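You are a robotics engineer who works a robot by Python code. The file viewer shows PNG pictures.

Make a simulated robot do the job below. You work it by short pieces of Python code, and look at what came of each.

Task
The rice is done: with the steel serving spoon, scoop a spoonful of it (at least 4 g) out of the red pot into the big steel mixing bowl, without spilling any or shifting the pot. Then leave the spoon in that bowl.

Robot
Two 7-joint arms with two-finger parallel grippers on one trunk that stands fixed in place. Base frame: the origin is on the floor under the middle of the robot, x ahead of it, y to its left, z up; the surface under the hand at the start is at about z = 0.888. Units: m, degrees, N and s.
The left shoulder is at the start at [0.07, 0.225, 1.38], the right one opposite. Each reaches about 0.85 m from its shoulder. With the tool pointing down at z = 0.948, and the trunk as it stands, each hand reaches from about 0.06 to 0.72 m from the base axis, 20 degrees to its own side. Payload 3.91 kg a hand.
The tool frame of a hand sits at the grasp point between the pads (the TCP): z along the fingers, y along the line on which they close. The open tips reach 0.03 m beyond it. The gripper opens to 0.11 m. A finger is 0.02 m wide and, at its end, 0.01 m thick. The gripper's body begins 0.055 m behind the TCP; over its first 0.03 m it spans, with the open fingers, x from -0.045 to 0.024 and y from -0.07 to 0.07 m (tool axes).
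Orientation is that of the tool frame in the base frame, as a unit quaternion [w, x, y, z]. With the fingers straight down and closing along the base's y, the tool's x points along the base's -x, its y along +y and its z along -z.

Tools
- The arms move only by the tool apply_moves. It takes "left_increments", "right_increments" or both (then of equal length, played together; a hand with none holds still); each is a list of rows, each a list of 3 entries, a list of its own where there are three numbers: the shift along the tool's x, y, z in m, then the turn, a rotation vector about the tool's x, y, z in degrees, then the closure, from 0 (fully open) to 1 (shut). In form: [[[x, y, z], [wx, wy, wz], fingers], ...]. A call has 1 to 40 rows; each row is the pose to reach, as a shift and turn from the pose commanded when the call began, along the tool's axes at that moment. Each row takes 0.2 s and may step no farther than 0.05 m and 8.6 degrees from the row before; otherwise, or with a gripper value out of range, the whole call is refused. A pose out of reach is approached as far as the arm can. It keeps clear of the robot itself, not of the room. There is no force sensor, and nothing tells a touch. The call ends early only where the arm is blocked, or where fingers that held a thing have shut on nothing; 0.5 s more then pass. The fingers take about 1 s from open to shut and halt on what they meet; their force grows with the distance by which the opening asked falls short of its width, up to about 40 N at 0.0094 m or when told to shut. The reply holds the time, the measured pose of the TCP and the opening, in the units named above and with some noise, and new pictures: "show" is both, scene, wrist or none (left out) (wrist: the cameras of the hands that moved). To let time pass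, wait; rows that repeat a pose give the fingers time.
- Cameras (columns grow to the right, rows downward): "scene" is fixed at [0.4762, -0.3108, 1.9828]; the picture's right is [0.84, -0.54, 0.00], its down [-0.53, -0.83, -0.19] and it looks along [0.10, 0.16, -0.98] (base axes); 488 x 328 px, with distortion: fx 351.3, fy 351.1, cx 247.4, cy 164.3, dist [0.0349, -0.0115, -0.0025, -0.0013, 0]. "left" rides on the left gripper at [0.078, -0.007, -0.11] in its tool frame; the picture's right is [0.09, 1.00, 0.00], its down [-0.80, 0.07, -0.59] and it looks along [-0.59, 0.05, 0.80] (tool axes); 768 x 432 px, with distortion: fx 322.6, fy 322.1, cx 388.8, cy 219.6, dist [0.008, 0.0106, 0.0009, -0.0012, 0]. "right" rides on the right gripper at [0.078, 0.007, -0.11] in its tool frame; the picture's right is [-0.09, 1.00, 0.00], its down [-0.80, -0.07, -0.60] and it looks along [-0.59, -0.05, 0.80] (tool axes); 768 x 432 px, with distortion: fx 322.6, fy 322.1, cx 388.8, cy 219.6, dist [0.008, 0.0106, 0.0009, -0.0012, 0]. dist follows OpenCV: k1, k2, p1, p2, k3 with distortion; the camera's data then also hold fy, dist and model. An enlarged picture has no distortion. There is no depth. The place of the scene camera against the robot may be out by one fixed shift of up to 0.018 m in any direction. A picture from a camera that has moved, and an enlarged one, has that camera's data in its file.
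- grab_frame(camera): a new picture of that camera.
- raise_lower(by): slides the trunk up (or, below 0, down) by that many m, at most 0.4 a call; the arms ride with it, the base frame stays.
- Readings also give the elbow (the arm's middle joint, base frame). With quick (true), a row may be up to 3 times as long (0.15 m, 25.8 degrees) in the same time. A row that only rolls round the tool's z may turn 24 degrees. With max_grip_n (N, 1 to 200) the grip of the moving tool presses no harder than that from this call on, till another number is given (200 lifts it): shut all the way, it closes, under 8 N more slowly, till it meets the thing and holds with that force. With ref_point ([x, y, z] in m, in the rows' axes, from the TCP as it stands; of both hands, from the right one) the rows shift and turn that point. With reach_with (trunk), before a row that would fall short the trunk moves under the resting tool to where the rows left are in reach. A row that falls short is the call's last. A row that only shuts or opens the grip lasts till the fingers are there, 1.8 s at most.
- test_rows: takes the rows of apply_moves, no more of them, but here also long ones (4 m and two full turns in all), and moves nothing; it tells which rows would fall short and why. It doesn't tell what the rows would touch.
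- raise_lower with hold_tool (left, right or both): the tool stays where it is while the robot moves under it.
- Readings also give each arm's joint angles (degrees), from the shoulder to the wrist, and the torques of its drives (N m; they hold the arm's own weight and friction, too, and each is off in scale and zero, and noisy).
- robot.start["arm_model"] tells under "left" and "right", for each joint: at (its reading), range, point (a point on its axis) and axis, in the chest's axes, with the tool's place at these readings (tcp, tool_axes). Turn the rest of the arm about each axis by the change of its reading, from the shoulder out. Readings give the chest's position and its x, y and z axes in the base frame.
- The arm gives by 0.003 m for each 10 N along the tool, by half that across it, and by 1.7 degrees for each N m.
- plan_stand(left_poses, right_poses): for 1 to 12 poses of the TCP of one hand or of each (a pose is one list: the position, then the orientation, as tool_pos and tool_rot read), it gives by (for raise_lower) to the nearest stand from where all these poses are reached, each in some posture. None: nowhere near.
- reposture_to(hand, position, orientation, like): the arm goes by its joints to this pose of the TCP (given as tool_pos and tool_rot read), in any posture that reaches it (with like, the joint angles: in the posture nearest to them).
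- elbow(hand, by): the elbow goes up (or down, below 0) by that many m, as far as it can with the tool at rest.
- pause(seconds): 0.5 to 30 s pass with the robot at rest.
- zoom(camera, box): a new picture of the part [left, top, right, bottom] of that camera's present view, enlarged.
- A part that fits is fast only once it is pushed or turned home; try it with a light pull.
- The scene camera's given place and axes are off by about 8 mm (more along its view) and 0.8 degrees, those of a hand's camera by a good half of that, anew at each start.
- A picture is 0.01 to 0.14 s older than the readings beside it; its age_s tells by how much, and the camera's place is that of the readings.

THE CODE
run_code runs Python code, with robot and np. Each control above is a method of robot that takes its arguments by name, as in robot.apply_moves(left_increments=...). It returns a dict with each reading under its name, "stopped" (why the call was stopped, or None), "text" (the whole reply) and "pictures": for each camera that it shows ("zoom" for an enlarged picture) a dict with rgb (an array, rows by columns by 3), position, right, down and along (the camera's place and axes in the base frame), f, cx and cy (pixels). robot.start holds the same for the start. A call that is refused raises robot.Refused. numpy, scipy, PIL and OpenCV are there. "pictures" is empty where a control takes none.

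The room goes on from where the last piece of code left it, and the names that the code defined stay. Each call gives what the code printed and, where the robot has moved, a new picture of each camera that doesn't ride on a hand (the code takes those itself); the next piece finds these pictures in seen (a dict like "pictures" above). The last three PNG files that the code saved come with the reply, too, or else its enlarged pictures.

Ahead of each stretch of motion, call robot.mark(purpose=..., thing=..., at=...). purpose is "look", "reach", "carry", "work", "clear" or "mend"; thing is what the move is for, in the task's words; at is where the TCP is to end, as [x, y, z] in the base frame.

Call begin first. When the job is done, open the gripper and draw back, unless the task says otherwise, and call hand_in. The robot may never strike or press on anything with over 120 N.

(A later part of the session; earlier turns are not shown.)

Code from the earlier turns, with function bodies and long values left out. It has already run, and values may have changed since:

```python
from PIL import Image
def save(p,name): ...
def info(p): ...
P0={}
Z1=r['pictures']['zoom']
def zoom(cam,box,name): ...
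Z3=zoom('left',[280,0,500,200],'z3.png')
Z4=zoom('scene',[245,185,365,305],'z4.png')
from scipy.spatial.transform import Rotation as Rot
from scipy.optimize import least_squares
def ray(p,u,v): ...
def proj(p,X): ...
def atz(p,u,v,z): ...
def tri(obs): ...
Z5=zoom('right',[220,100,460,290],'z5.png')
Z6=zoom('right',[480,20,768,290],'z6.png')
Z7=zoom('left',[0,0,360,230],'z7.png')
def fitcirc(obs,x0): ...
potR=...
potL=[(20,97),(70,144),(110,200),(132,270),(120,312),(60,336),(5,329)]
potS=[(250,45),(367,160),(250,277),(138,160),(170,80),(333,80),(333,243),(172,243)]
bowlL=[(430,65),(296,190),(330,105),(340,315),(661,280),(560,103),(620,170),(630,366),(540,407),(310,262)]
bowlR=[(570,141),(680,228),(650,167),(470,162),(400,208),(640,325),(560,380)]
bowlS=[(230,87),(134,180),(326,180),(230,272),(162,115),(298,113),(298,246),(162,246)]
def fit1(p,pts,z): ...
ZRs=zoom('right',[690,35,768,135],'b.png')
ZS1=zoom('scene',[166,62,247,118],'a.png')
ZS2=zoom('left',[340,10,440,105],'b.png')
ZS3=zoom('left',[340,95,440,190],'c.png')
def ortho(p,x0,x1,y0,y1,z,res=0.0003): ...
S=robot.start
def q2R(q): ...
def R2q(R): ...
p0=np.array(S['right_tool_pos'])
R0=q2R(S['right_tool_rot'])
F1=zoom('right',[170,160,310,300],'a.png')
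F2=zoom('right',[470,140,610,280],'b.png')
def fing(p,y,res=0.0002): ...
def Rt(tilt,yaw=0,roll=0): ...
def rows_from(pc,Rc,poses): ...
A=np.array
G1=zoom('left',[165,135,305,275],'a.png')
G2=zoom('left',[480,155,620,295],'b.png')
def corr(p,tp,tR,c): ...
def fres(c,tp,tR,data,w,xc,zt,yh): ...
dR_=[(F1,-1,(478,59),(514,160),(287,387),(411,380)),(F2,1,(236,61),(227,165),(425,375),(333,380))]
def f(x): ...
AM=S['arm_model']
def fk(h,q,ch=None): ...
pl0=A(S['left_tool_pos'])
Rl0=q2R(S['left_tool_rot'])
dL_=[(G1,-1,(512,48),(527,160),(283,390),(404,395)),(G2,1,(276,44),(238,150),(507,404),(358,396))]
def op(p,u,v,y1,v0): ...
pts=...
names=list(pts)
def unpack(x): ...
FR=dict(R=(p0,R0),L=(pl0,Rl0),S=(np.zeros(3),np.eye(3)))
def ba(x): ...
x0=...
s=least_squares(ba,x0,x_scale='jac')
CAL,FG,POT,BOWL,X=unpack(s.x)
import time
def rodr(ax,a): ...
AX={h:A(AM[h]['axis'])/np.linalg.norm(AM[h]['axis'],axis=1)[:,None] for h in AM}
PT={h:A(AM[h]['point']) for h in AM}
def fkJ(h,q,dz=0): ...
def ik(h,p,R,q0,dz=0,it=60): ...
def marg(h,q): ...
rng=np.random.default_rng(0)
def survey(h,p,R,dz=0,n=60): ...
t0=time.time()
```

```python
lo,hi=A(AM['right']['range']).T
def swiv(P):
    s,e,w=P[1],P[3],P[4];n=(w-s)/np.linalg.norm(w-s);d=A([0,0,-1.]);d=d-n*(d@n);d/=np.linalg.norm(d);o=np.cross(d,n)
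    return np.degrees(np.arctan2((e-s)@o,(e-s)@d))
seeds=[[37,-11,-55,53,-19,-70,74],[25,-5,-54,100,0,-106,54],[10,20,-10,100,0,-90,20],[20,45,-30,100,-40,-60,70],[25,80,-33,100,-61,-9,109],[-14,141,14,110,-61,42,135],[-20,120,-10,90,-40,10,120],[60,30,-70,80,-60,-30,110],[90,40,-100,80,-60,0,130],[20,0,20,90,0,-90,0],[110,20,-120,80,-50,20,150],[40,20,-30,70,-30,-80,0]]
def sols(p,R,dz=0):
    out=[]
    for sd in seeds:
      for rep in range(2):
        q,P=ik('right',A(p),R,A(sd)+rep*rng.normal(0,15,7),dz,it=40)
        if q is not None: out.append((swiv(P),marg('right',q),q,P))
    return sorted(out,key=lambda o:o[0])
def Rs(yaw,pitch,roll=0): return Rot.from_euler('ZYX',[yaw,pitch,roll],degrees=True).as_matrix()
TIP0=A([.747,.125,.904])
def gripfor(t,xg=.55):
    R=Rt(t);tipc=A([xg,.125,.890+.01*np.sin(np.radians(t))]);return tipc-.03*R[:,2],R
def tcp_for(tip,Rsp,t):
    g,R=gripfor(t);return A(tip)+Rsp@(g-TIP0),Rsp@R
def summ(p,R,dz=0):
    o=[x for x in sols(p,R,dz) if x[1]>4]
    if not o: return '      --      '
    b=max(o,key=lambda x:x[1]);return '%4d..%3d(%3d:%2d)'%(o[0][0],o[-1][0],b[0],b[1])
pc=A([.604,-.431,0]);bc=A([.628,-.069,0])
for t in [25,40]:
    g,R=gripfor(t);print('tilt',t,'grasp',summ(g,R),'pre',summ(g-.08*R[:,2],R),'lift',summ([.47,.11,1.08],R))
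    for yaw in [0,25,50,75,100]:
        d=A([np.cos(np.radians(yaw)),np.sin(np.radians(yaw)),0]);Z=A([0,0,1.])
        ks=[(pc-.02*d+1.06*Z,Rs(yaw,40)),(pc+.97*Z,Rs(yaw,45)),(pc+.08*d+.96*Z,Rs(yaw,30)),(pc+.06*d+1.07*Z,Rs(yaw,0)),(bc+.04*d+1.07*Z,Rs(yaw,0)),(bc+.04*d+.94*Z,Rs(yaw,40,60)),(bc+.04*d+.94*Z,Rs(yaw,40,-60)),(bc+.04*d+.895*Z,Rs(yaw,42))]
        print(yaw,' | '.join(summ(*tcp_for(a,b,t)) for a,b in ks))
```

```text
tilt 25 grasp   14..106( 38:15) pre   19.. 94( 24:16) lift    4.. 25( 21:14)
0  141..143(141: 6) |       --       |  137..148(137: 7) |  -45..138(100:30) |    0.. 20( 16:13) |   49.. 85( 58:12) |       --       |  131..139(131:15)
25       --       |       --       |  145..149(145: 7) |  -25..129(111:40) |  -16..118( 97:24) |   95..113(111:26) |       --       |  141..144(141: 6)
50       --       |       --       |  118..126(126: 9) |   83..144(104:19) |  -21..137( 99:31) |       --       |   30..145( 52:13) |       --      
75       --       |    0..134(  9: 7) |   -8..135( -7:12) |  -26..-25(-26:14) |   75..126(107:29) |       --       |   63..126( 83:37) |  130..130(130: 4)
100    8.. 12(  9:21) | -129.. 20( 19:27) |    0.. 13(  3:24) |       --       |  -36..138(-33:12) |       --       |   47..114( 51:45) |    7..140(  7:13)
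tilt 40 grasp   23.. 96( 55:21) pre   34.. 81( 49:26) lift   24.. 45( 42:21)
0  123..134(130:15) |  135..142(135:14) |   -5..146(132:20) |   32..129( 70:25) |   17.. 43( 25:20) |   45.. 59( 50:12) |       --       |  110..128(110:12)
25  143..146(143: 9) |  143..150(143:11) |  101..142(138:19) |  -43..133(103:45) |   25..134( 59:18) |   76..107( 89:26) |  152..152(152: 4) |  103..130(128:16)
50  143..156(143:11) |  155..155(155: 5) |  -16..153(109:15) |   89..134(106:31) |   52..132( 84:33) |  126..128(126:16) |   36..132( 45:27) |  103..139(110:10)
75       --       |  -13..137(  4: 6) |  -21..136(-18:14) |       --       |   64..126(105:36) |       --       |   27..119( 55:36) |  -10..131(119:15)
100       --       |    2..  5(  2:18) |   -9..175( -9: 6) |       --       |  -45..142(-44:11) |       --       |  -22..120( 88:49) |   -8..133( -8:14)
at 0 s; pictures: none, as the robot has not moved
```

```python
def iks(p,R,sw,q0,dz=0,it=30):
    q=A(q0,float)
    for k in range(it):
        pp,RR,J,P=fkJ('right',q,dz);s0=swiv(P);es=(sw-s0+180)%360-180
        e=np.r_[p-pp,.2*Rot.from_matrix(R@RR.T).as_rotvec()]
        if np.linalg.norm(e)<3e-4 and abs(es)<.5: return q,P
        n=np.linalg.svd(J)[2][-1];g=(swiv(fkJ('right',q+n*.1,dz)[3])-s0)/.1
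        dq=np.degrees(J.T@np.linalg.solve(J@J.T+1e-5*np.eye(6),e))+n*np.clip(es/g,-20,20)
        dq*=min(1,20/np.abs(dq).max());q=q+dq
    return None,None
SW=np.arange(0,161,10)
def line(p,R,dz=0,show=False):
    out=[];q=[20,5,-30,90,0,-80,40]
    for sw in SW:
        best=-99;bq=None
        for sd in [q,[60,30,-70,80,-50,-30,110],[110,20,-120,80,-50,20,150]]:
            qq,P=iks(A(p),R,sw,sd,dz)
            if qq is not None:
                qq=(qq+180)%360-180
                if abs(qq[1])<90 and marg('right',qq)>best: best=marg('right',qq);bq=qq
            if best>0: break
        if bq is not None: q=bq
        out.append('%3d/%d'%(best,np.minimum(bq-lo,hi-bq).argmin()+1) if best>-30 else '   . ')
    return ' '.join(out)
def gripfor(t,xg=.563):
    R=Rt(t);return A([xg,.125,.890])-.03*R[:,2]-.01*R[:,0],R
print('      ',' '.join('%5d'%s for s in SW))
for t in [42]:
    g,R=gripfor(t);print(g);print('grasp ',line(g,R));print('pre   ',line([.46,.125,1.02],R));print('lift  ',line([.47,.11,1.08],R))
    for yaw in [-10,10,30]:
        d=A([np.cos(np.radians(yaw)),np.sin(np.radians(yaw)),0]);print(yaw)
        ks=[('mid   ',A([.62,-.25,1.07]),Rs(yaw/2,20)),('above ',pc-.02*d+1.06*Z,Rs(yaw,40)),('in    ',pc+.97*Z,Rs(yaw,45)),('end   ',pc+.08*d+.96*Z,Rs(yaw,30)),('level ',pc+.06*d+1.07*Z,Rs(yaw,0)),('over  ',bc+.04*d+1.07*Z,Rs(yaw,0)),('tip   ',bc+.04*d+.94*Z,Rs(yaw,40,60)),('lay   ',bc+.04*d+.895*Z,Rs(yaw,42))]
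        for n,a,b in ks: print(n,line(*tcp_for(a,b,t)))
```

```text
0    10    20    30    40    50    60    70    80    90   100   110   120   130   140   150   160
[0.5504 0.125  0.919 ]
grasp    0/2   5/2   8/2  12/2  16/2  18/2  19/2  18/2  15/2  11/2   8/2   4/2   0/7  -6/7  -7/2 -12/2 -17/3
pre      2/2   4/5   3/5   4/5  10/5  23/2   5/5   1/7  -5/7  -5/7   0/7   5/7   1/2  -2/2  -7/2 -12/2 -17/2
lift   -27/5 -21/5 -13/5   8/5  21/6  21/6   2/5 -12/5  -7/5  -3/5   1/5   6/5   7/2   3/2   0/2  -5/2 -10/2
-10
mid      0/6   0/6   0/6  -2/6  -4/6  -7/6 -10/6 -14/6  -8/5   0/5   8/5   9/7   4/3  -4/3 -12/3 -18/3 -23/3
above  -22/6 -23/6 -24/6 -27/6    .     .     .  -26/5 -19/5 -11/5  -3/5  -1/3 -14/3 -23/3    .  -27/3 -21/3
in     -12/6 -13/6 -15/6 -18/6 -22/6 -27/6 -29/5 -22/5 -15/5  -8/5  -1/5   5/5   1/3 -10/3 -20/3 -28/3 -29/3
end      8/6   6/6   3/6  -2/6  -8/6 -15/5  -9/5  -3/5   2/5   9/5  15/5  18/3   2/3 -10/3 -20/3 -28/3    . 
level    5/5   7/5  10/5  14/5  18/5  23/5  23/4  23/4  22/4  21/1 -14/1    .  -10/3 -14/3 -15/3 -14/3 -12/3
over   -15/5  -5/5   9/5  17/6  19/6  20/6  18/6  15/6   0/5 -12/5  -5/5   1/5   7/5  14/5  14/3   9/3   5/3
tip     -6/5  -1/5   4/5  10/5  10/7   6/7   1/7  -3/7  -7/7  -2/7   2/7   8/7  13/3   3/3  -5/3 -13/3 -19/3
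lay      4/6   3/6   0/6  -4/6 -11/6 -18/5 -13/5  -9/5  -4/5   1/5   7/5   9/7   4/7  -1/7  -7/7  -1/7  -7/3
10
mid      0/6   0/6  -2/6  -4/6  -7/6 -11/6 -15/6 -10/5  -1/5   6/5  15/4   3/3  -8/3 -17/3 -23/3 -28/3    . 
above  -20/6 -21/6 -23/6 -25/6 -29/6    .     .  -25/5 -18/5 -11/5  -3/5  -8/3 -20/3 -29/3 -29/3 -22/3 -16/3
in     -10/6 -11/6 -13/6 -16/6 -20/6 -25/6 -28/5 -21/5 -15/5  -9/5  -2/5   4/5   0/3 -12/3 -22/3    .  -26/3
end      6/6   4/6   0/6  -6/6 -14/6 -12/5  -7/5  -1/5   4/5  10/5  17/5  17/3   0/3 -12/3 -22/3    .  -27/3
level  -13/5 -22/5 -28/5    .     .     .     .     .     .     .     .     .     .     .     .     .     . 
over    20/4  19/4  17/4  18/4  20/4  16/5  16/5  18/5  20/4  20/4  19/4  16/7  10/7   4/7   0/7  -6/7  -7/3
tip    -15/6 -17/5 -11/5  -4/5   1/5   8/5  15/5  17/7  12/7   7/7   1/7  -4/7  -5/7   0/7  -6/3 -15/3 -22/3
lay      3/6   2/6   0/6  -5/6 -11/6 -19/6 -14/5  -9/5  -4/5   1/5   7/5  14/5  21/5  15/3   7/3  -1/3  -8/3
30
mid     -2/6  -4/6  -6/6  -9/6 -13/6 -17/6 -14/5  -5/5   2/5  11/5   9/3  -9/3 -20/3 -27/3    .  -28/3 -24/3
above  -16/6 -17/6 -19/6 -22/6 -27/6    .  -29/5 -23/5 -17/5 -11/5  -4/5  -1/3 -15/3 -26/3    .  -23/3 -15/3
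in      -6/6  -7/6  -9/6 -12/6 -17/6 -23/6 -25/5 -19/5 -14/5  -9/5  -3/5   3/5   3/3  -9/3 -20/3 -29/3 -27/3
end      5/6   1/6  -4/6 -11/6 -16/5 -11/5  -6/5  -1/5   3/5   9/5  15/5  21/3   4/3  -9/3 -20/3    .  -27/3
level  -13/6 -21/6 -29/6    .     .     .     .     .     .     .     .     .     .     .     .     .     . 
over    -5/5   0/5   5/5  10/5  16/5  21/5  22/4  22/4  21/4  21/4  20/4  18/3   4/3  -5/3 -13/3 -19/3 -25/3
tip    -22/6 -27/5 -22/5 -17/5 -12/5  -6/5   0/5   5/5  13/5  22/5  28/7  20/7  11/7   2/7  -6/7 -12/3 -21/3
lay      3/6   2/6   0/6  -5/6 -11/6 -19/5 -14/5  -9/5  -4/5   1/5   7/5  13/5  21/5  14/3   5/3  -2/3 -10/3
at 0 s; pictures: none, as the robot has not moved
```

```python
t=48;g,R=gripfor(t);print(g)
print('      ',' '.join('%5d'%s for s in SW))
print('grasp ',line(g,R));print('pre   ',line([.48,.09,1.08],R));print('lift  ',line([.54,.125,1.06],R))
yaw=15;d=A([np.cos(np.radians(yaw)),np.sin(np.radians(yaw)),0])
ks=[('m0    ',A([.72,.05,1.08]),Rs(10,0)),('m1    ',A([.68,-.1,1.08]),Rs(20,5)),('mid   ',A([.64,-.28,1.07]),Rs(20,15)),('above ',pc+1.05*Z,Rs(yaw,30)),('in    ',pc+.97*Z,Rs(yaw,44)),('end   ',pc+.08*d+.96*Z,Rs(yaw,30)),('level ',pc+.06*d+1.07*Z,Rs(yaw,0)),('over  ',bc+.04*d+1.07*Z,Rs(25,0)),('tip   ',bc+.04*d+.94*Z,Rs(25,40,60)),('lay   ',bc+.04*d+.895*Z,Rs(25,42))]
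for n,a,b in ks: print(n,line(*tcp_for(a,b,t)))
qs=A(S['right_joint angles'])
for p,sw in [([.48,.09,1.09],50),([.50,.09,1.09],100)]:
    q,P=iks(A(p),R,sw,[60,10,-80,80,-30,-60,90]);print(np.round(q))
    for u in np.linspace(0,1,11):
        pp,RR,J,P=fkJ('right',qs+(q-qs)*u);print(round(u,1),pp.round(3),RR[:,2].round(2),'wrist',P[5].round(2),'elb',P[3].round(2))
```

```text
[0.5474 0.125  0.9175]
           0    10    20    30    40    50    60    70    80    90   100   110   120   130   140   150   160
grasp    1/2   5/2   8/2  12/2  15/2  17/2  19/2  19/2  17/2  13/2   8/2   4/2  -2/7  -4/2  -9/2 -13/2 -20/3
pre       .     .  -27/5 -23/5 -11/5  24/6  24/6 -12/5  -8/5  -3/5   0/5   4/5   9/2   5/2   0/2  -4/2 -10/2
lift    -1/2   3/2   7/2  12/2  16/2  23/2  23/2  20/2  14/7   5/7  -1/7  -7/7  -2/7   1/2  -2/2  -7/2 -12/2
m0      14/2  21/2  28/2  35/2  34/4  34/4  32/5  25/5  23/5  21/7  13/7   6/7   0/7  -6/7  -2/7   3/7   1/3
m1      -9/5  -3/5   1/5   6/5  11/5  17/5  19/4  18/4  17/4  17/4  17/4  16/3   2/3  -6/3 -14/3 -20/3 -25/3
mid      0/6  -2/6  -6/6 -11/6 -16/5 -24/5    .     .     .     .     .     .  -18/3 -17/3 -15/3 -13/3 -11/3
above   -9/6 -11/6 -15/6 -19/6 -24/6    .     .     .     .     .     .     .     .  -14/3 -10/3  -7/3  -3/3
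in      -6/6  -7/6 -10/6 -14/6 -19/6 -25/6 -22/5 -15/5  -9/5  -2/5   5/5   5/3  -9/3 -21/3    .  -27/3 -21/3
end      7/6   3/6  -2/6  -9/6 -12/5  -6/5  -1/5   4/5  10/5  17/5  24/5  10/3  -6/3 -19/3 -28/3 -29/3 -23/3
level  -17/5 -25/5    .     .     .     .     .     .     .     .     .     .     .     .     .     .     . 
over    20/4  19/4  19/4  19/4  19/4  18/4  18/4  18/4  17/4  17/4  17/4  17/4   3/3  -6/3 -13/3 -20/3 -25/3
tip    -17/6 -23/5 -17/5 -11/5  -5/5   1/5   8/5  15/5  23/5  23/7  17/7  11/7   4/7  -2/7  -6/3 -15/3 -23/3
lay      7/6   6/6   2/6  -2/6  -9/6 -16/5 -10/5  -5/5   0/5   6/5  12/5  19/5  22/3  13/3   4/3  -3/3 -11/3
[ 44.  10. -73. 102. -24. -92.  97.]
0.0 [ 0.437 -0.343  1.272] [ 0. -0. -1.] wrist [ 0.44 -0.34  1.46] elb [ 0.15 -0.41  1.6 ]
0.1 [ 0.458 -0.402  1.247] [ 0.2   0.04 -0.98] wrist [ 0.42 -0.41  1.43] elb [ 0.12 -0.46  1.56]
0.2 [ 0.473 -0.442  1.204] [ 0.36  0.06 -0.93] wrist [ 0.4  -0.45  1.38] elb [ 0.1 -0.5  1.5]
0.3 [ 0.487 -0.455  1.15 ] [ 0.48  0.05 -0.88] wrist [ 0.4  -0.46  1.32] elb [ 0.09 -0.52  1.44]
0.4 [ 0.504 -0.436  1.092] [ 0.55  0.03 -0.84] wrist [ 0.4  -0.44  1.25] elb [ 0.09 -0.53  1.37]
0.5 [ 0.522 -0.385  1.041] [ 0.59  0.02 -0.81] wrist [ 0.41 -0.39  1.19] elb [ 0.11 -0.51  1.3 ]
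0.6 [ 0.539 -0.306  1.006] [ 0.61  0.01 -0.79] wrist [ 0.42 -0.31  1.16] elb [ 0.14 -0.49  1.25]
0.7 [ 0.548 -0.209  0.994] [ 0.63  0.01 -0.78] wrist [ 0.43 -0.21  1.14] elb [ 0.17 -0.44  1.2 ]
0.8 [ 0.544 -0.103  1.007] [ 0.65  0.01 -0.76] wrist [ 0.42 -0.1   1.15] elb [ 0.21 -0.39  1.17]
0.9 [0.522 0.    1.041] [ 0.69  0.01 -0.73] wrist [ 0.39 -0.    1.18] elb [ 0.25 -0.33  1.16]
1.0 [0.48 0.09 1.09] [ 0.74 -0.   -0.67] wrist [0.34 0.09 1.22] elb [ 0.28 -0.26  1.17]
Traceback (most recent call last):
  File "code13", line 10, in <module>
    q,P=iks(A(p),R,sw,[60,10,-80,80,-30,-60,90]);print(np.round(q))
                                                       ~~~~~~~~^^^
TypeError: loop of ufunc does not support argument 0 of type NoneType which has no callable rint method
at 0 s; pictures: none, as the robot has not moved
```

```python
def test(poses,pc_=None,Rc_=None):
    try: return robot.test_rows(right_increments=rows_from(p0 if pc_ is None else pc_,R0 if Rc_ is None else Rc_,[(A(p),R,.6) for p,R in poses]))['text']
    except robot.Refused as e: return 'REF '+str(e)
g,Rg=gripfor(48)
for via in [[([.45,-.36,1.13],Rt(48,0))],[([.5,-.3,1.13],Rt(40,30))],[([.45,-.3,1.12],Rt(48,40))],[([.45,-.42,1.12],Rt(30,0))],[([.5,-.15,1.13],Rt(30,25))],[([.42,-.34,1.1],Rt(48,25)),([.48,-.1,1.09],Rt(48,20))]]:
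    print(via[0][0],test(via+[([.52,.08,1.08],Rt(48,5)),([.52,.125,1.0],Rg),(g,Rg)]))
```

```text
[0.45, -0.36, 1.13] every row is in reach
[0.5, -0.3, 1.13] right hand would fall short: row 2, 3, 4 (row 2: joint 1, 2 at its end (1 is at the shoulder); short by 0.172 m and 12.0 degrees; another posture of the arm reaches the last pose; with reach_with the robot looks for a place from which the rows are in reach)
[0.45, -0.3, 1.12] every row is in reach
[0.45, -0.42, 1.12] every row is in reach
[0.5, -0.15, 1.13] right hand would fall short: row 2, 3, 4 (row 2: joint 1, 2 at its end (1 is at the shoulder); short by 0.166 m and 19.0 degrees; another posture of the arm reaches the last pose; with reach_with the robot looks for a place from which the rows are in reach)
[0.42, -0.34, 1.1] every row is in reach
at 0 s; pictures: scene
```

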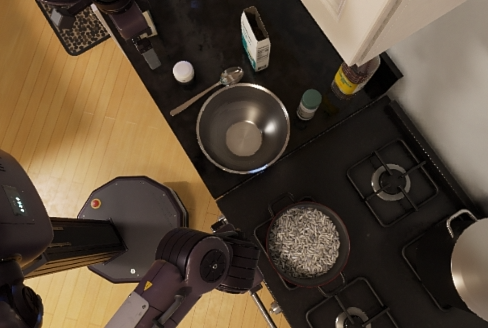

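```python
from scipy.interpolate import CubicSpline, PchipInterpolator
def dirv(y): return A([np.cos(np.radians(y)),np.sin(np.radians(y)),0])
for t in [45,48]:
  g,Rg=gripfor(t)
  pre=[([.45,-.3,1.12],Rt(t,20)),([.52,.08,1.08],Rt(t,3)),([.52,.125,1.0],Rg),(g,Rg)]
  for yaw in [0,15,30]:
    d=dirv(yaw);d2=dirv(25)
    ks=[(TIP0+[-.01,0,.16],Rs(0,0)),(A([.68,-.1,1.08]),Rs(15,5)),(pc+1.05*Z,Rs(yaw,30)),(pc+.97*Z,Rs(yaw,44)),(pc+.08*d+.96*Z,Rs(yaw,30)),(pc+.06*d+1.07*Z,Rs(yaw,0)),(bc+.04*d2+1.07*Z,Rs(25,0)),(bc+.04*d2+.94*Z,Rs(25,40,60)),(bc+.04*d2+.895*Z,Rs(25,42))]
    print(t,yaw,test(pre+[tcp_for(a,b,t) for a,b in ks]))
```

```text
45 0 right hand would fall short: row 6, 7, 8, 9, 10, 11, 12, 13 (row 6: the arm would meet the robot's body; short by 0.015 m and 1.0 degrees; another posture of the arm reaches the last pose; with reach_with the robot looks for a place from which the rows are in reach)
45 15 right hand would fall short: row 6, 7, 8, 9, 10, 11, 12, 13 (row 6: the arm would meet the robot's body; short by 0.015 m and 1.0 degrees; another posture of the arm reaches the last pose; with reach_with the robot looks for a place from which the rows are in reach)
45 30 right hand would fall short: row 6, 7, 8, 9, 11, 12, 13 (row 6: the arm would meet the robot's body; short by 0.015 m and 1.0 degrees; another posture of the arm reaches the last pose; with reach_with the robot looks for a place from which the rows are in reach)
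48 0 every row is in reach
48 15 every row is in reach
48 30 every row is in reach
at 0 s; pictures: scene
```

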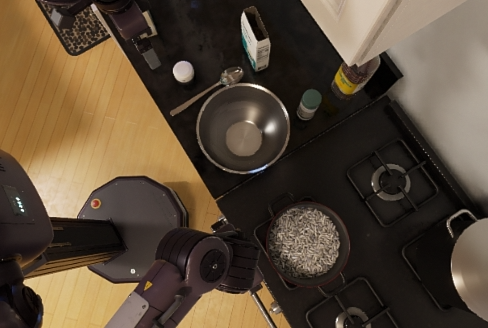

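```python
CMD=[p0.copy(),R0.copy(),0.0]
def mkpath(wps,v=.2,w=32,n=None,ease=True,pchip=True):
    wps=[(CMD[0],CMD[1],CMD[2])]+[(A(p,float),R,g) for p,R,g in wps]
    Rm=wps[len(wps)//2][1]
    Y=A([np.r_[p,Rot.from_matrix(Rm.T@R).as_rotvec(degrees=True),g] for p,R,g in wps])
    dt=np.maximum(np.hypot(np.linalg.norm(np.diff(Y[:,:3],axis=0),axis=1)/v,np.linalg.norm(np.diff(Y[:,3:6],axis=0),axis=1)/w),1e-3)
    T=np.r_[0,np.cumsum(dt)];f=PchipInterpolator(T,Y)
    n=n or int(np.ceil(T[-1]/.2*1.25))+1
    k=np.arange(n)+.5;ramp=max(1.,.2*n);sp=np.minimum(1,np.minimum(k,n-k)/ramp) if ease else np.ones(n)
    u=np.cumsum(sp)/sp.sum()*T[-1]
    return [(y[:3],Rm@Rot.from_rotvec(y[3:6],degrees=True).as_matrix(),float(np.clip(y[6],0,1))) for y in f(u)]
def chk(poses): return robot.test_rows(right_increments=rows_from(CMD[0],CMD[1],poses))['text']
def go(poses,**kw):
    global LAST
    r=robot.apply_moves(right_increments=rows_from(CMD[0],CMD[1],poses),**kw);LAST=r
    CMD[:]=[poses[-1][0].copy(),poses[-1][1].copy(),poses[-1][2]]
    print(r['text']);print('err',A(r['right_tool_pos'])-CMD[0],Rot.from_matrix(q2R(r['right_tool_rot'])@CMD[1].T).as_rotvec(degrees=True));return r
g,Rg=gripfor(48)
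path=mkpath([([.45,-.3,1.13],Rt(46,15),.3),([.485,.04,1.095],Rt(48,3),.6),([.50,.125,1.03],Rg,.62)],v=.24,w=40)
print(len(path));tx=chk(path);print(tx)
if 'every' in tx:
    robot.mark(purpose='reach',thing='steel serving spoon',at=list(map(float,g)))
    r=go(path,show='wrist');W1=r['pictures']['right'];r1=r;save(W1,'w1.png')
    L1=robot.grab_frame(camera='left')['pictures']['left'];save(L1,'l1.png')
```

```text
22
every row is in reach
Traceback (most recent call last):
  File "code16", line 24, in <module>
    r=go(path,show='wrist');W1=r['pictures']['right'];r1=r;save(W1,'w1.png')
  File "code16", line 16, in go
    r=robot.apply_moves(right_increments=rows_from(CMD[0],CMD[1],poses),**kw);LAST=r
Refused: row 5 steps farther than a row can; nothing moved
at 0 s; pictures: scene
```

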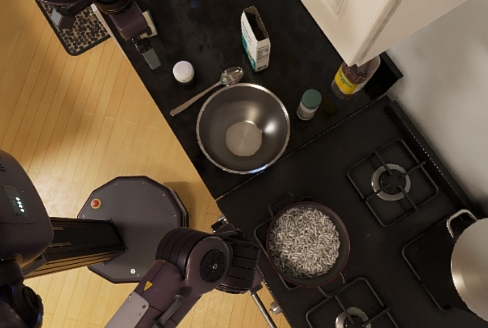

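```python
def steps(path):
    ps=[tuple(CMD)]+list(path)
    return max(np.linalg.norm(a[0]-b[0]) for a,b in zip(ps,ps[1:])),max(np.degrees(Rot.from_matrix(a[1].T@b[1]).magnitude()) for a,b in zip(ps,ps[1:]))
def plan(wps,**kw):
    path=mkpath(wps,**kw);kw.pop('n',None)
    while steps(path)[0]>.048 or steps(path)[1]>8.2: path=mkpath(wps,n=len(path)+1,**kw)
    return path
path=plan([([.45,-.3,1.13],Rt(46,15),.3),([.485,.04,1.095],Rt(48,3),.6),([.50,.125,1.03],Rg,.62)],v=.24,w=36)
print(len(path),steps(path));tx=chk(path);print(tx)
if 'every' in tx:
    robot.mark(purpose='reach',thing='steel serving spoon',at=list(map(float,g)))
    r=go(path,show='wrist');r1=r;W1=robot.grab_frame(camera='right')['pictures']['right'];save(W1,'w1.png')
    L1=robot.grab_frame(camera='left')['pictures']['left'];save(L1,'l1.png')
```

```text
26 (np.float64(0.047942795879175396), np.float64(7.068742625437166))
every row is in reach
clock: 6.3
left_tool_pos: [0.4998, 0.1138, 1.3601]
left_tool_rot: [-0.001, 0.0, 1.0, 0.0]
left_opening: 0.1102
left_joint angles: [142.5, 16.6, -123.0, 85.0, -83.4, 50.2, 146.1]
left_joint torques: [14.23, -0.85, 5.09, -5.01, 0.11, 0.25, -0.09]
left_elbow: [0.2549, 0.2966, 1.6073]
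right_tool_pos: [0.498, 0.1245, 1.0278]
right_tool_rot: [0.41, 0.0, 0.912, -0.004]
right_opening: 0.0411
right_joint angles: [51.9, 3.1, -83.9, 86.7, -32.3, -83.2, 115.8]
right_joint torques: [13.71, -4.78, 6.25, 4.88, 0.7, -0.41, 0.01]
right_elbow: [0.3102, -0.2236, 1.1981]
right joints allow a turn about the tool's z of: [160.0, -210.0]
trunk travel left (down, up): [-0.875, 0.065]
chest position: [0.0065, 0.0008, 1.3788]
chest axes: [[1.0, 0.0, -0.0041], [0.0, 1.0, -0.0008], [0.0041, 0.0008, 1.0]]
err [-0.002  -0.0005 -0.0022] [-0.4188 -0.4137 -0.1864]
at 6 s; pictures: scene, w1.png, l1.png
```

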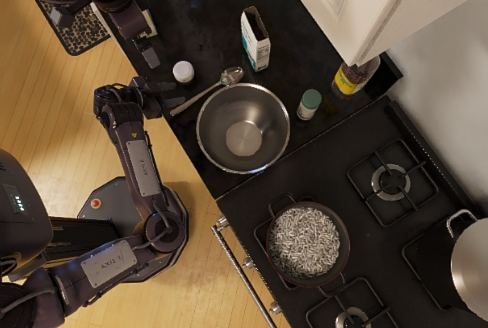

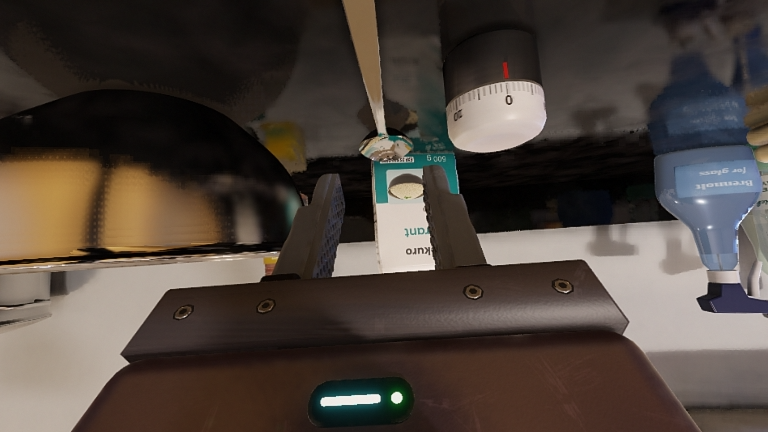

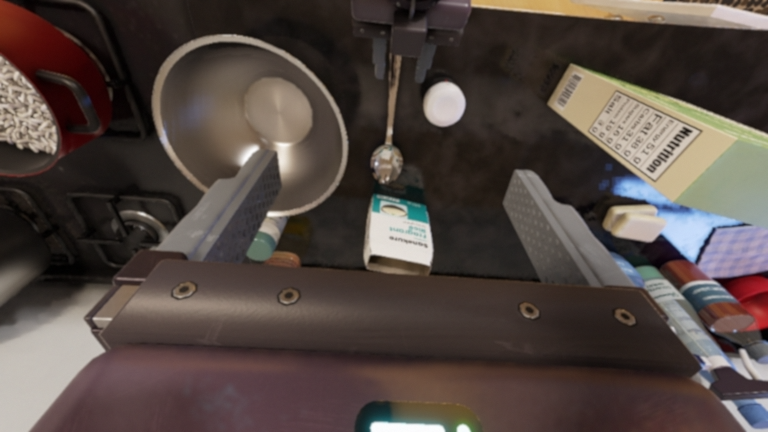

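```python
p1=A(r1['right_tool_pos']);R1=q2R(r1['right_tool_rot'])
def bright(p,name,gam=.55): Image.fromarray((255*(np.asarray(p['rgb'])/255.)**gam).astype(np.uint8)).save(name)
V1=zoom('right',[310,10,570,170],'a.png');bright(V1,'a.png');info(V1)
V2=zoom('right',[330,85,460,175],'b.png');bright(V2,'b.png');info(V2)
V3=zoom('left',[350,40,490,135],'c.png');bright(V3,'c.png',.7);info(V3)
```

```text
{'position': array([0.3649, 0.1313, 1.0427]), 'right': array([0.0595, 0.9964, 0.06  ]), 'down': array([ 0.0904, -0.0652,  0.9938]), 'along': array([ 0.9941, -0.0536, -0.0939]), 'f': 880.5, 'cx': 244.4, 'cy': 570.7, 'age_s': 0.04, 'rgb': (435, 768, 3)}
{'position': array([0.3649, 0.1313, 1.0427]), 'right': array([0.0595, 0.9964, 0.06  ]), 'down': array([ 0.0904, -0.0652,  0.9938]), 'along': array([ 0.9941, -0.0536, -0.0939]), 'f': 1559.2, 'cx': 353.8, 'cy': 650.9, 'age_s': 0.04, 'rgb': (435, 768, 3)}
{'position': array([0.4232, 0.1067, 1.469 ]), 'right': array([-0.0875,  0.9962, -0.001 ]), 'down': array([0.8023, 0.0711, 0.5927]), 'along': array([ 0.5905,  0.051 , -0.8054]), 'f': 1480.6, 'cx': 240.5, 'cy': 823.9, 'age_s': 0.048, 'rgb': (435, 768, 3)}
at 6 s; pictures: a.png, b.png, c.png
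```

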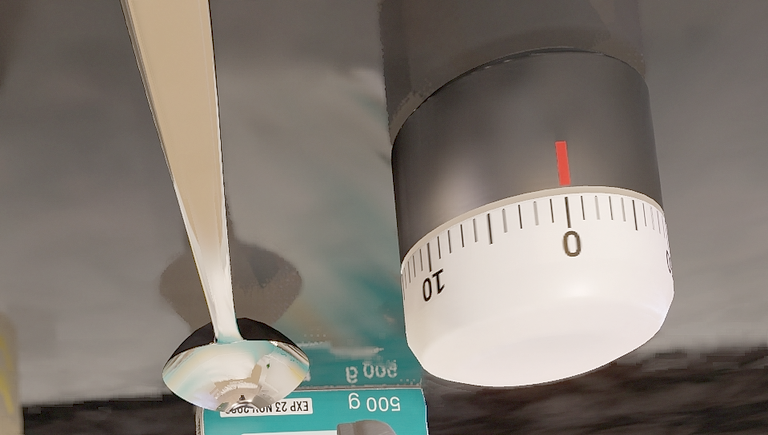

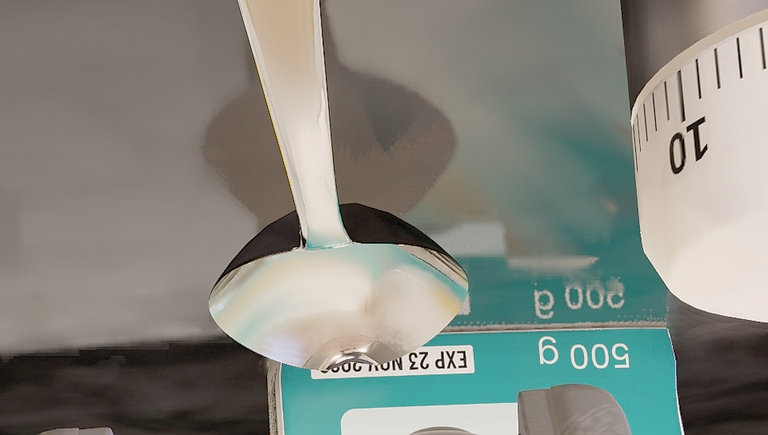

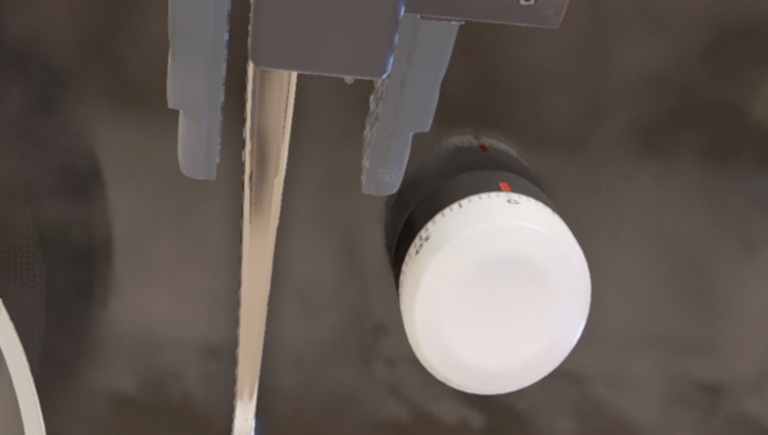

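```python
pl1=A(r1['left_tool_pos']);Rl1=q2R(r1['left_tool_rot'])
def camR(p): return np.c_[p['right'],p['down'],p['along']]
MR={'R':R0.T@camR(P0['right']),'L':Rl0.T@camR(P0['left'])}
def cc(p,k,c=None):
    c=(c or CAL)[k]
    return corr(p,None,np.eye(3) if k=='S' else camR(p)@MR[k].T,c)
F3=zoom('right',[290,155,490,285],'a.png');bright(F3,'a.png')
ZT=zoom('scene',[130,55,215,125],'b.png');bright(ZT,'b.png',.45)
for n,o in [('tip',[(cc(V2,'R'),350,370),(cc(ZS3,'L'),*pts['tip'][1][2]),(cc(ZS1,'S'),*pts['tip'][0][2])]),('neck',[(cc(V2,'R'),329,246),(cc(ZS3,'L'),*pts['neck'][1][2]),(cc(ZS1,'S'),*pts['neck'][0][2])]),('red',[(cc(V1,'R'),563,163),(cc(V3,'L'),505,187)])]): print(n,tri(o))
Xr=tri([(cc(V1,'R'),563,163),(cc(V3,'L'),505,187)])[0]
o,d=ray(cc(V1,'R'),553,50);print('base',o+d*(Xr[0]-o[0])/d[0])
for sy in [-1,1]: print(proj(cc(V3,'L'),p1+R1@A([-.0095,sy*.02055,.03])),proj(cc(F3,'R'),p1+A([[.0095,sy*.02055,.03],[-.0095,sy*.02055,.03]])@R1.T),proj(cc(ZT,'S'),p1+R1@A([-.0095,sy*.02055,.03])))
```

```text
Traceback (most recent call last):
  File "code19", line 10
    for n,o in [('tip',[(cc(V2,'R'),350,370),(cc(ZS3,'L'),*pts['tip'][1][2]),(cc(ZS1,'S'),*pts['tip'][0][2])]),('neck',[(cc(V2,'R'),329,246),(cc(ZS3,'L'),*pts['neck'][1][2]),(cc(ZS1,'S'),*pts['neck'][0][2])]),('red',[(cc(V1,'R'),563,163),(cc(V3,'L'),505,187)])]): print(n,tri(o))
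                                                                                                                                                                                                                                                                     ^
SyntaxError: unmatched ')'
at 6 s; pictures: none, as the robot has not moved
```

```python
pl1=A(r1['left_tool_pos']);Rl1=q2R(r1['left_tool_rot'])
def camR(p): return np.c_[p['right'],p['down'],p['along']]
MR={'R':R0.T@camR(P0['right']),'L':Rl0.T@camR(P0['left'])}
def cc(p,k,c=None):
    c=(c or CAL)[k]
    return corr(p,None,np.eye(3) if k=='S' else camR(p)@MR[k].T,c)
F3=zoom('right',[290,155,490,285],'a.png');bright(F3,'a.png')
ZT=zoom('scene',[130,55,215,125],'b.png');bright(ZT,'b.png',.45)
pts['tip'].append(('R',V2,(350,370)));pts['neck'].append(('R',V2,(329,246)))
pts['red']=[('R',V1,(563,163)),('L',V3,(505,187)),('L',ZS2,(650,324))]
def trik(obs): return tri([(cc(p,k),*uv) for k,p,uv in obs])
for n in pts: print(n,trik(pts[n]))
Xr=trik(pts['red'])[0]
o,d=ray(cc(V1,'R'),553,50);print('base',o+d*(Xr[0]-o[0])/d[0])
for sy in [-1,1]:
    Y=p1+A([[.0095,sy*.02055,.03],[-.0095,sy*.02055,.03]])@R1.T
    print(proj(cc(V3,'L'),Y),proj(cc(F3,'R'),Y),proj(cc(ZT,'S'),Y))
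```

```text
end (array([0.4713, 0.1242, 0.8976]), [0.0, 0.0004, 0.0004])
tip (array([0.7404, 0.1209, 0.9294]), [0.0021, 0.0047, 0.0032])
neck (array([0.6611, 0.1216, 0.9271]), [0.0016, 0.0036, 0.0024])
bb (array([ 0.6286, -0.0683,  0.8983]), [0.0014, 0.0035, 0.0024])
cc (array([ 0.4487, -0.1819,  0.8716]), [0.0005, 0.0005])
red (array([0.5419, 0.2028, 0.9399]), [0.0037, 0.0021, 0.0015])
base [0.5419 0.1994 0.9144]
[[204.5567 108.1342]
 [200.6585 167.1514]] [[205.8605  69.8939]
 [229.0711 177.6796]] [[274.8026 214.3462]
 [288.2882 195.7127]]
[[347.3106 121.8678]
 [344.7504 180.6651]] [[487.4729  45.1004]
 [492.2887 156.0145]] [[242.4164 161.8155]
 [255.417  142.6569]]
at 6 s; pictures: a.png, b.png
```

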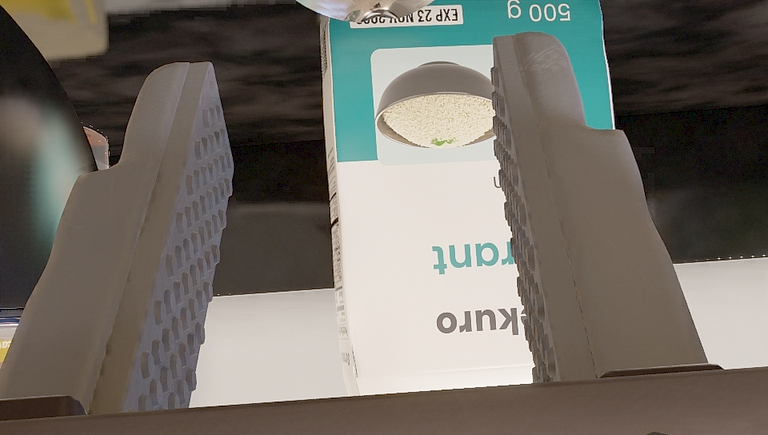

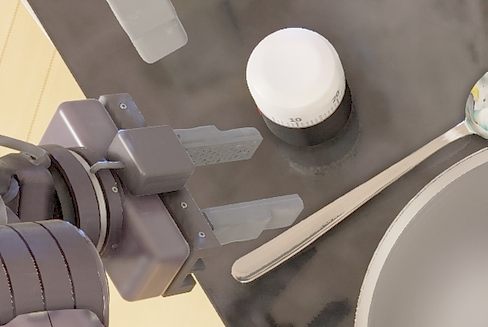

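```python
pts.pop('cc',None)
names=list(pts)
known=[('S',ZT,(-1,1),(263,140),1.5),('S',ZT,(1,1),(250,158),1.5),('S',ZT,(-1,-1),(297,193),1.5),('L',V3,(-1,-1),(216,180),3),('L',V3,(-1,1),(361,194),3),('R',F3,(1,-1),(213,61),3),('R',F3,(-1,-1),(234,172),3),('R',F3,(1,1),(492,37),3)]
def ba(x,verbose=False):
    zt=x[-1];c,fg,pot,bowl,X=unpack(x[:-1]);r=[]
    r+=fres(c['R'],p0,R0,dR_,*fg)+fres(c['L'],pl0,Rl0,dL_,*fg)
    for k in 'RL': r+=list(c[k][:3]/.004)+list(c[k][3:]/.35)
    r+=list(c['S'][:3]/.009)+list(c['S'][3:]/.6)
    r+=[(fg[0]-.02)/.001,fg[1]/.0007,(fg[2]-.03)/.001,(fg[3]-.055)/.0005]
    for k,p,(sx,sy),uv,sg in known:
        e=(proj(cc(p,k,c),p1+R1@A([fg[1]+sx*fg[0]/2,sy*(.02055+fg[3]-.055),fg[2]]))[0]-uv);r+=list(e/sg)
        if verbose: print(k,e)
    for q,obs in [(pot,[('R',Z5,potR),('L',Z7,potL),('S',Z4,potS)]),(bowl,[('R',Z6,bowlR[:5]),('L',Z7,bowlL),('S',Z1,bowlS)])]:
        for k,p,uvs in obs:
            pp=cc(p,k,c)
            for uv in uvs:
                Y=atz(pp,*uv,q[2]);r.append((np.hypot(*(Y[:2]-q[:2]))-q[3])/.0015)
    for n,Xi in zip(names,X):
        for k,p,uv in pts[n]:
            o,d=ray(cc(p,k,c),*uv);r+=list(np.cross(Xi-o,d)/(.002 if n in('bb','cc') else .0008))
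    Xm=X[names.index('red')]*[1,1,-1]+[0,0,2*zt]
    o,d=ray(cc(V1,'R',c),553,50);r.append(((o+d*(Xm[0]-o[0])/d[0])[2]-zt)/.002)
    return r
x0=np.r_[np.zeros(18),.02,0,.03,.055,POT,BOWL,np.concatenate([trik(pts[n])[0] for n in names]),.91]
s=least_squares(ba,x0,x_scale='jac');CAL,FG,POT,BOWL,X=unpack(s.x[:-1]);print(CAL,FG,POT,BOWL,names,X,s.x[-1],sep='\n');print(np.std(s.fun),np.abs(s.fun).max());_=ba(s.x,True)
print('sd',np.sqrt(np.diag(np.linalg.inv(s.jac.T@s.jac)))[22:])
Xr=X[-1]
for p,uv in [(V3,(484,148)),(ZS2,(627,286))]:
    o,d=ray(cc(p,'L'),*uv);k=((Xr-o)[:2]@d[:2])/(d[:2]@d[:2]);print('mirror plane',((o+k*d)[2]+Xr[2])/2)
```

```text
{'R': array([ 0.0064,  0.0043, -0.0049, -0.3456,  0.3279,  0.2005]), 'L': array([-0.0002,  0.0002,  0.0028,  0.4096, -0.1054,  0.3265]), 'S': array([ 0.002 , -0.0047, -0.0059, -0.1911, -0.0289,  0.4922])}
[ 0.0195 -0.0001  0.0303  0.0553]
[ 0.5972 -0.4257  1.0432  0.1078]
[ 0.6204 -0.0705  1.0364  0.1304]
['end', 'tip', 'neck', 'bb', 'red']
[[ 0.4665  0.1194  0.9129]
 [ 0.7344  0.1196  0.933 ]
 [ 0.6558  0.1203  0.9304]
 [ 0.6205 -0.07    0.9148]
 [ 0.539   0.2003  0.9407]]
0.914958515864185
0.6636984819754997 2.00773939418375
S [ 0.4583 -1.1053]
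S [0.0984 0.7437]
S [-0.0756 -0.1468]
L [-4.1178 -1.4865]
L [-4.7368 -2.3394]
R [-4.15    3.0898]
R [-2.8111  0.0607]
R [-5.4808  3.207 ]
sd [0.0013 0.0011 0.0017 0.0005 0.0011 0.0007 0.0016 0.0005 0.0011 0.0009
 0.0023 0.0012 0.0007 0.0013 0.0011 0.0006 0.0012 0.0019 0.0014 0.0036
 0.0012 0.0007 0.0013 0.0022]
mirror plane 0.911933406168957
mirror plane 0.9126538734737302
at 6 s; pictures: none, as the robot has not moved
```

```python
def gpose(xg,y,zc,t=48):
    R=Rt(t);return A([xg,y,zc])-.03*R[:,2]-.01*R[:,0],R
g,Rg=gpose(.56,.1205,.914)
path=plan([(g+[-.004,0,.016],Rg,.72)],v=.12)
tx=chk(path);print(len(path),tx)
if 'every' in tx:
    robot.mark(purpose='reach',thing='steel serving spoon',at=list(map(float,g)))
    r2=go(path);W2=robot.grab_frame(camera='right')['pictures']['right'];bright(W2,'w1.png',.6)
    V4=zoom('right',[270,50,650,270],'a.png');bright(V4,'a.png')
    V5=zoom('left',[340,30,470,125],'c.png');bright(V5,'c.png',.7)
```

```text
6 every row is in reach
clock: 7.9
left_tool_pos: [0.4999, 0.1137, 1.3601]
left_tool_rot: [-0.001, 0.0, 1.0, 0.0]
left_opening: 0.1102
left_joint angles: [142.6, 16.7, -122.9, 85.1, -83.4, 50.2, 146.2]
left_joint torques: [14.79, -0.2, 4.72, -5.04, 0.1, 0.21, -0.06]
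left_elbow: [0.2549, 0.2966, 1.6073]
right_tool_pos: [0.5396, 0.1189, 0.9585]
right_tool_rot: [0.408, -0.001, 0.913, -0.001]
right_opening: 0.031
right_joint angles: [56.9, -0.1, -96.1, 71.6, -24.7, -69.1, 119.3]
right_joint torques: [14.67, -4.48, 6.6, 3.81, 0.77, -0.45, -0.04]
right_elbow: [0.3188, -0.2062, 1.2145]
right joints allow a turn about the tool's z of: [140.0, -130.0]
trunk travel left (down, up): [-0.875, 0.065]
chest position: [0.0068, 0.0008, 1.3789]
chest axes: [[1.0, 0.0, -0.0044], [0.0, 1.0, -0.0008], [0.0044, 0.0008, 1.0]]
err [-0.0008 -0.0016  0.001 ] [-0.1513 -0.1577  0.0581]
at 8 s; pictures: scene, w1.png, a.png, c.png
```

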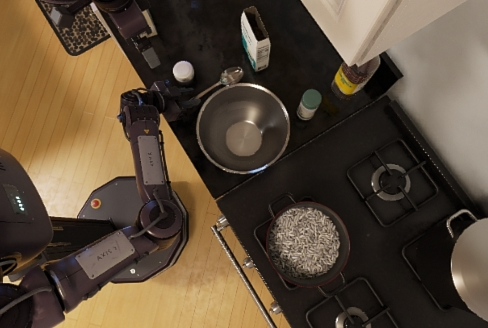

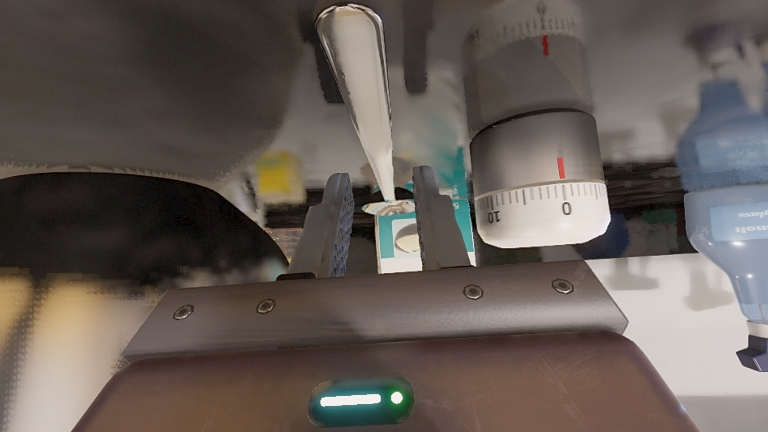

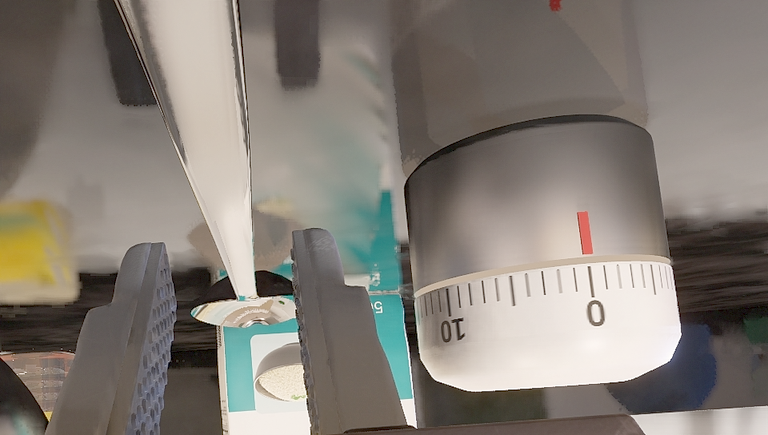

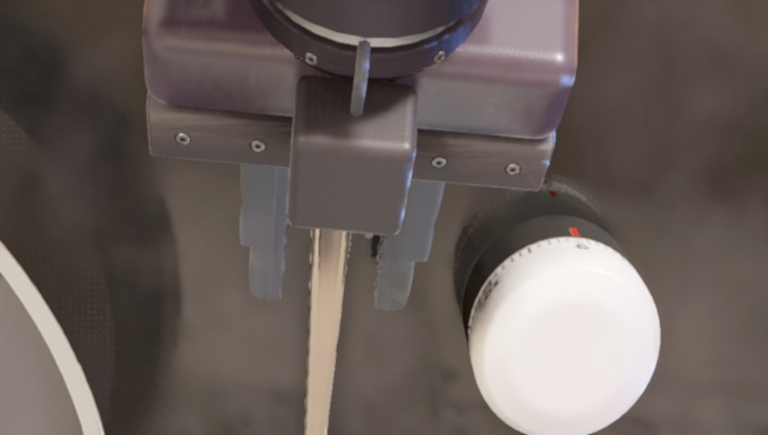

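```python
p2=A(r2['right_tool_pos']);R2=q2R(r2['right_tool_rot']);v=cc(V4,'R')
c2=p2+R2@A([.0097,0,.0303]);print('corner',c2)
def atx(p,u,w,x): o,d=ray(p,u,w);return o+d*(x-o[0])/d[0]
for a,b in [((305,229),(297,89)),((148,242),(138,107))]:
    Xa,Xb=atx(v,*a,c2[0]),atx(v,*b,c2[0]);print(Xa,Xb,(Xa[2]+Xb[2])/2,(Xa[2]-Xb[2])/2)
w=cc(W2,'R');print('red',tri([(v,585,233),(cc(V1,'R'),563,163),(cc(V5,'L'),574,232)]),(atx(w,561,168,.539)[2]+atx(w,546,45,.539)[2])/2, atx(v,575,114,.539))
print('end',atx(w,348,4,.468),'neck',atx(v,247,299,.656),'tip',atx(v,255,327,.734),'bottom',atx(v,250,270,.69),'sides',atx(v,191,313,.69))
for a,b in [((117,0),(241,0)),((158,100),(248,100)),((200,200),(253,200)),((220,250),(254,250))]:
    ang=np.arccos(ray(v,*a)[1]@ray(v,*b)[1]);m=(A(a)+b)/2
    print(a,[ (x,round(float(np.linalg.norm(atx(v,*a,x)-atx(v,*b,x))),4),atx(v,*m,x)[1:].round(4).tolist()) for x in ([.48,.49,.5] if a[1]==0 else [.51,.52,.53] if a[1]==100 else [.55,.56,.57] if a[1]==200 else [.58,.59,.6])])
l=cc(V5,'L')
for a,b in [((311,240),(349,240)),((308,300),(342,300)),((306,360),(336,360)),((304,425),(329,425))]: print(atz(l,*a,.922),atz(l,*b,.922),np.linalg.norm(atz(l,*a,.922)-atz(l,*b,.922)))
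print(atz(l,282,298,.946),atz(l,376,308,.946))
```

```text
corner [0.5557 0.1188 0.9311]
[0.5557 0.14   0.931 ] [0.5557 0.1408 0.8939] 0.9124562140799903 0.018523204121586978
[0.5557 0.0998 0.931 ] [0.5557 0.0991 0.8948] 0.912900032722066 0.018103934017928203
red (array([0.5385, 0.2001, 0.9413]), [0.0003, 0.0005, 0.0005]) 0.9130314462028299 [0.539  0.2013 0.9142]
end [0.468  0.1212 0.9137] neck [0.656  0.1198 0.9317] tip [0.734  0.1197 0.9345] bottom [0.69   0.1207 0.9127] sides [0.69   0.0918 0.9308]
(117, 0) [(0.48, 0.0173, [0.1208, 0.9172]), (0.49, 0.0194, [0.1196, 0.9105]), (0.5, 0.0215, [0.1184, 0.9038])]
(158, 100) [(0.51, 0.0168, [0.1205, 0.9171]), (0.52, 0.0183, [0.1196, 0.9122]), (0.53, 0.0198, [0.1186, 0.9073])]
(200, 200) [(0.55, 0.0131, [0.121, 0.9236]), (0.56, 0.014, [0.1203, 0.9204]), (0.57, 0.0148, [0.1197, 0.9171])]
(220, 250) [(0.58, 0.01, [0.1211, 0.9291]), (0.59, 0.0105, [0.1206, 0.9267]), (0.6, 0.0111, [0.1201, 0.9243])]
[0.5529 0.1135 0.922 ] [0.5518 0.1267 0.922 ] 0.013203862741308975
[0.5731 0.1142 0.922 ] [0.5721 0.1262 0.922 ] 0.01208956276335951
[0.5942 0.1151 0.922 ] [0.5933 0.126  0.922 ] 0.010921919329241568
[0.6183 0.1163 0.922 ] [0.6175 0.1256 0.922 ] 0.009343254976380834
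[0.5666 0.105  0.946 ] [0.5672 0.1371 0.946 ]
at 8 s; pictures: none, as the robot has not moved
```

```python
g,Rg=gpose(.559,.121,.9142)
path=plan([(g,Rg,.76)],n=3)+[(g,Rg,1.0)]
robot.mark(purpose='reach',thing='steel serving spoon',at=list(map(float,g)))
r3=go(path)
V6=zoom('right',[270,50,650,270],'a.png');bright(V6,'a.png')
V7=zoom('left',[300,40,500,195],'c.png');bright(V7,'c.png',.7)
```

```text
clock: 9.4
left_tool_pos: [0.4999, 0.1138, 1.3601]
left_tool_rot: [-0.001, 0.0, 1.0, 0.0]
left_opening: 0.1102
left_joint angles: [142.6, 16.7, -122.9, 85.0, -83.4, 50.2, 146.2]
left_joint torques: [14.37, -0.47, 5.04, -5.19, 0.14, 0.22, -0.08]
left_elbow: [0.2549, 0.2966, 1.6073]
right_tool_pos: [0.5441, 0.1206, 0.9434]
right_tool_rot: [0.407, -0.001, 0.913, -0.003]
right_opening: 0.0128
right_joint angles: [56.7, -1.6, -98.3, 67.9, -22.3, -66.8, 118.8]
right_joint torques: [14.77, -5.12, 6.13, 3.4, 0.74, -0.33, -0.01]
right_elbow: [0.3184, -0.1981, 1.2137]
right joints allow a turn about the tool's z of: [140.0, -120.0]
trunk travel left (down, up): [-0.875, 0.065]
chest position: [0.0067, 0.0009, 1.3789]
chest axes: [[1.0, 0.0, -0.0043], [0.0, 1.0, -0.0008], [0.0043, 0.0008, 1.0]]
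err [ 0.0007 -0.0004  0.0017] [-0.3608 -0.053  -0.0352]
at 9 s; pictures: scene, a.png, c.png
```

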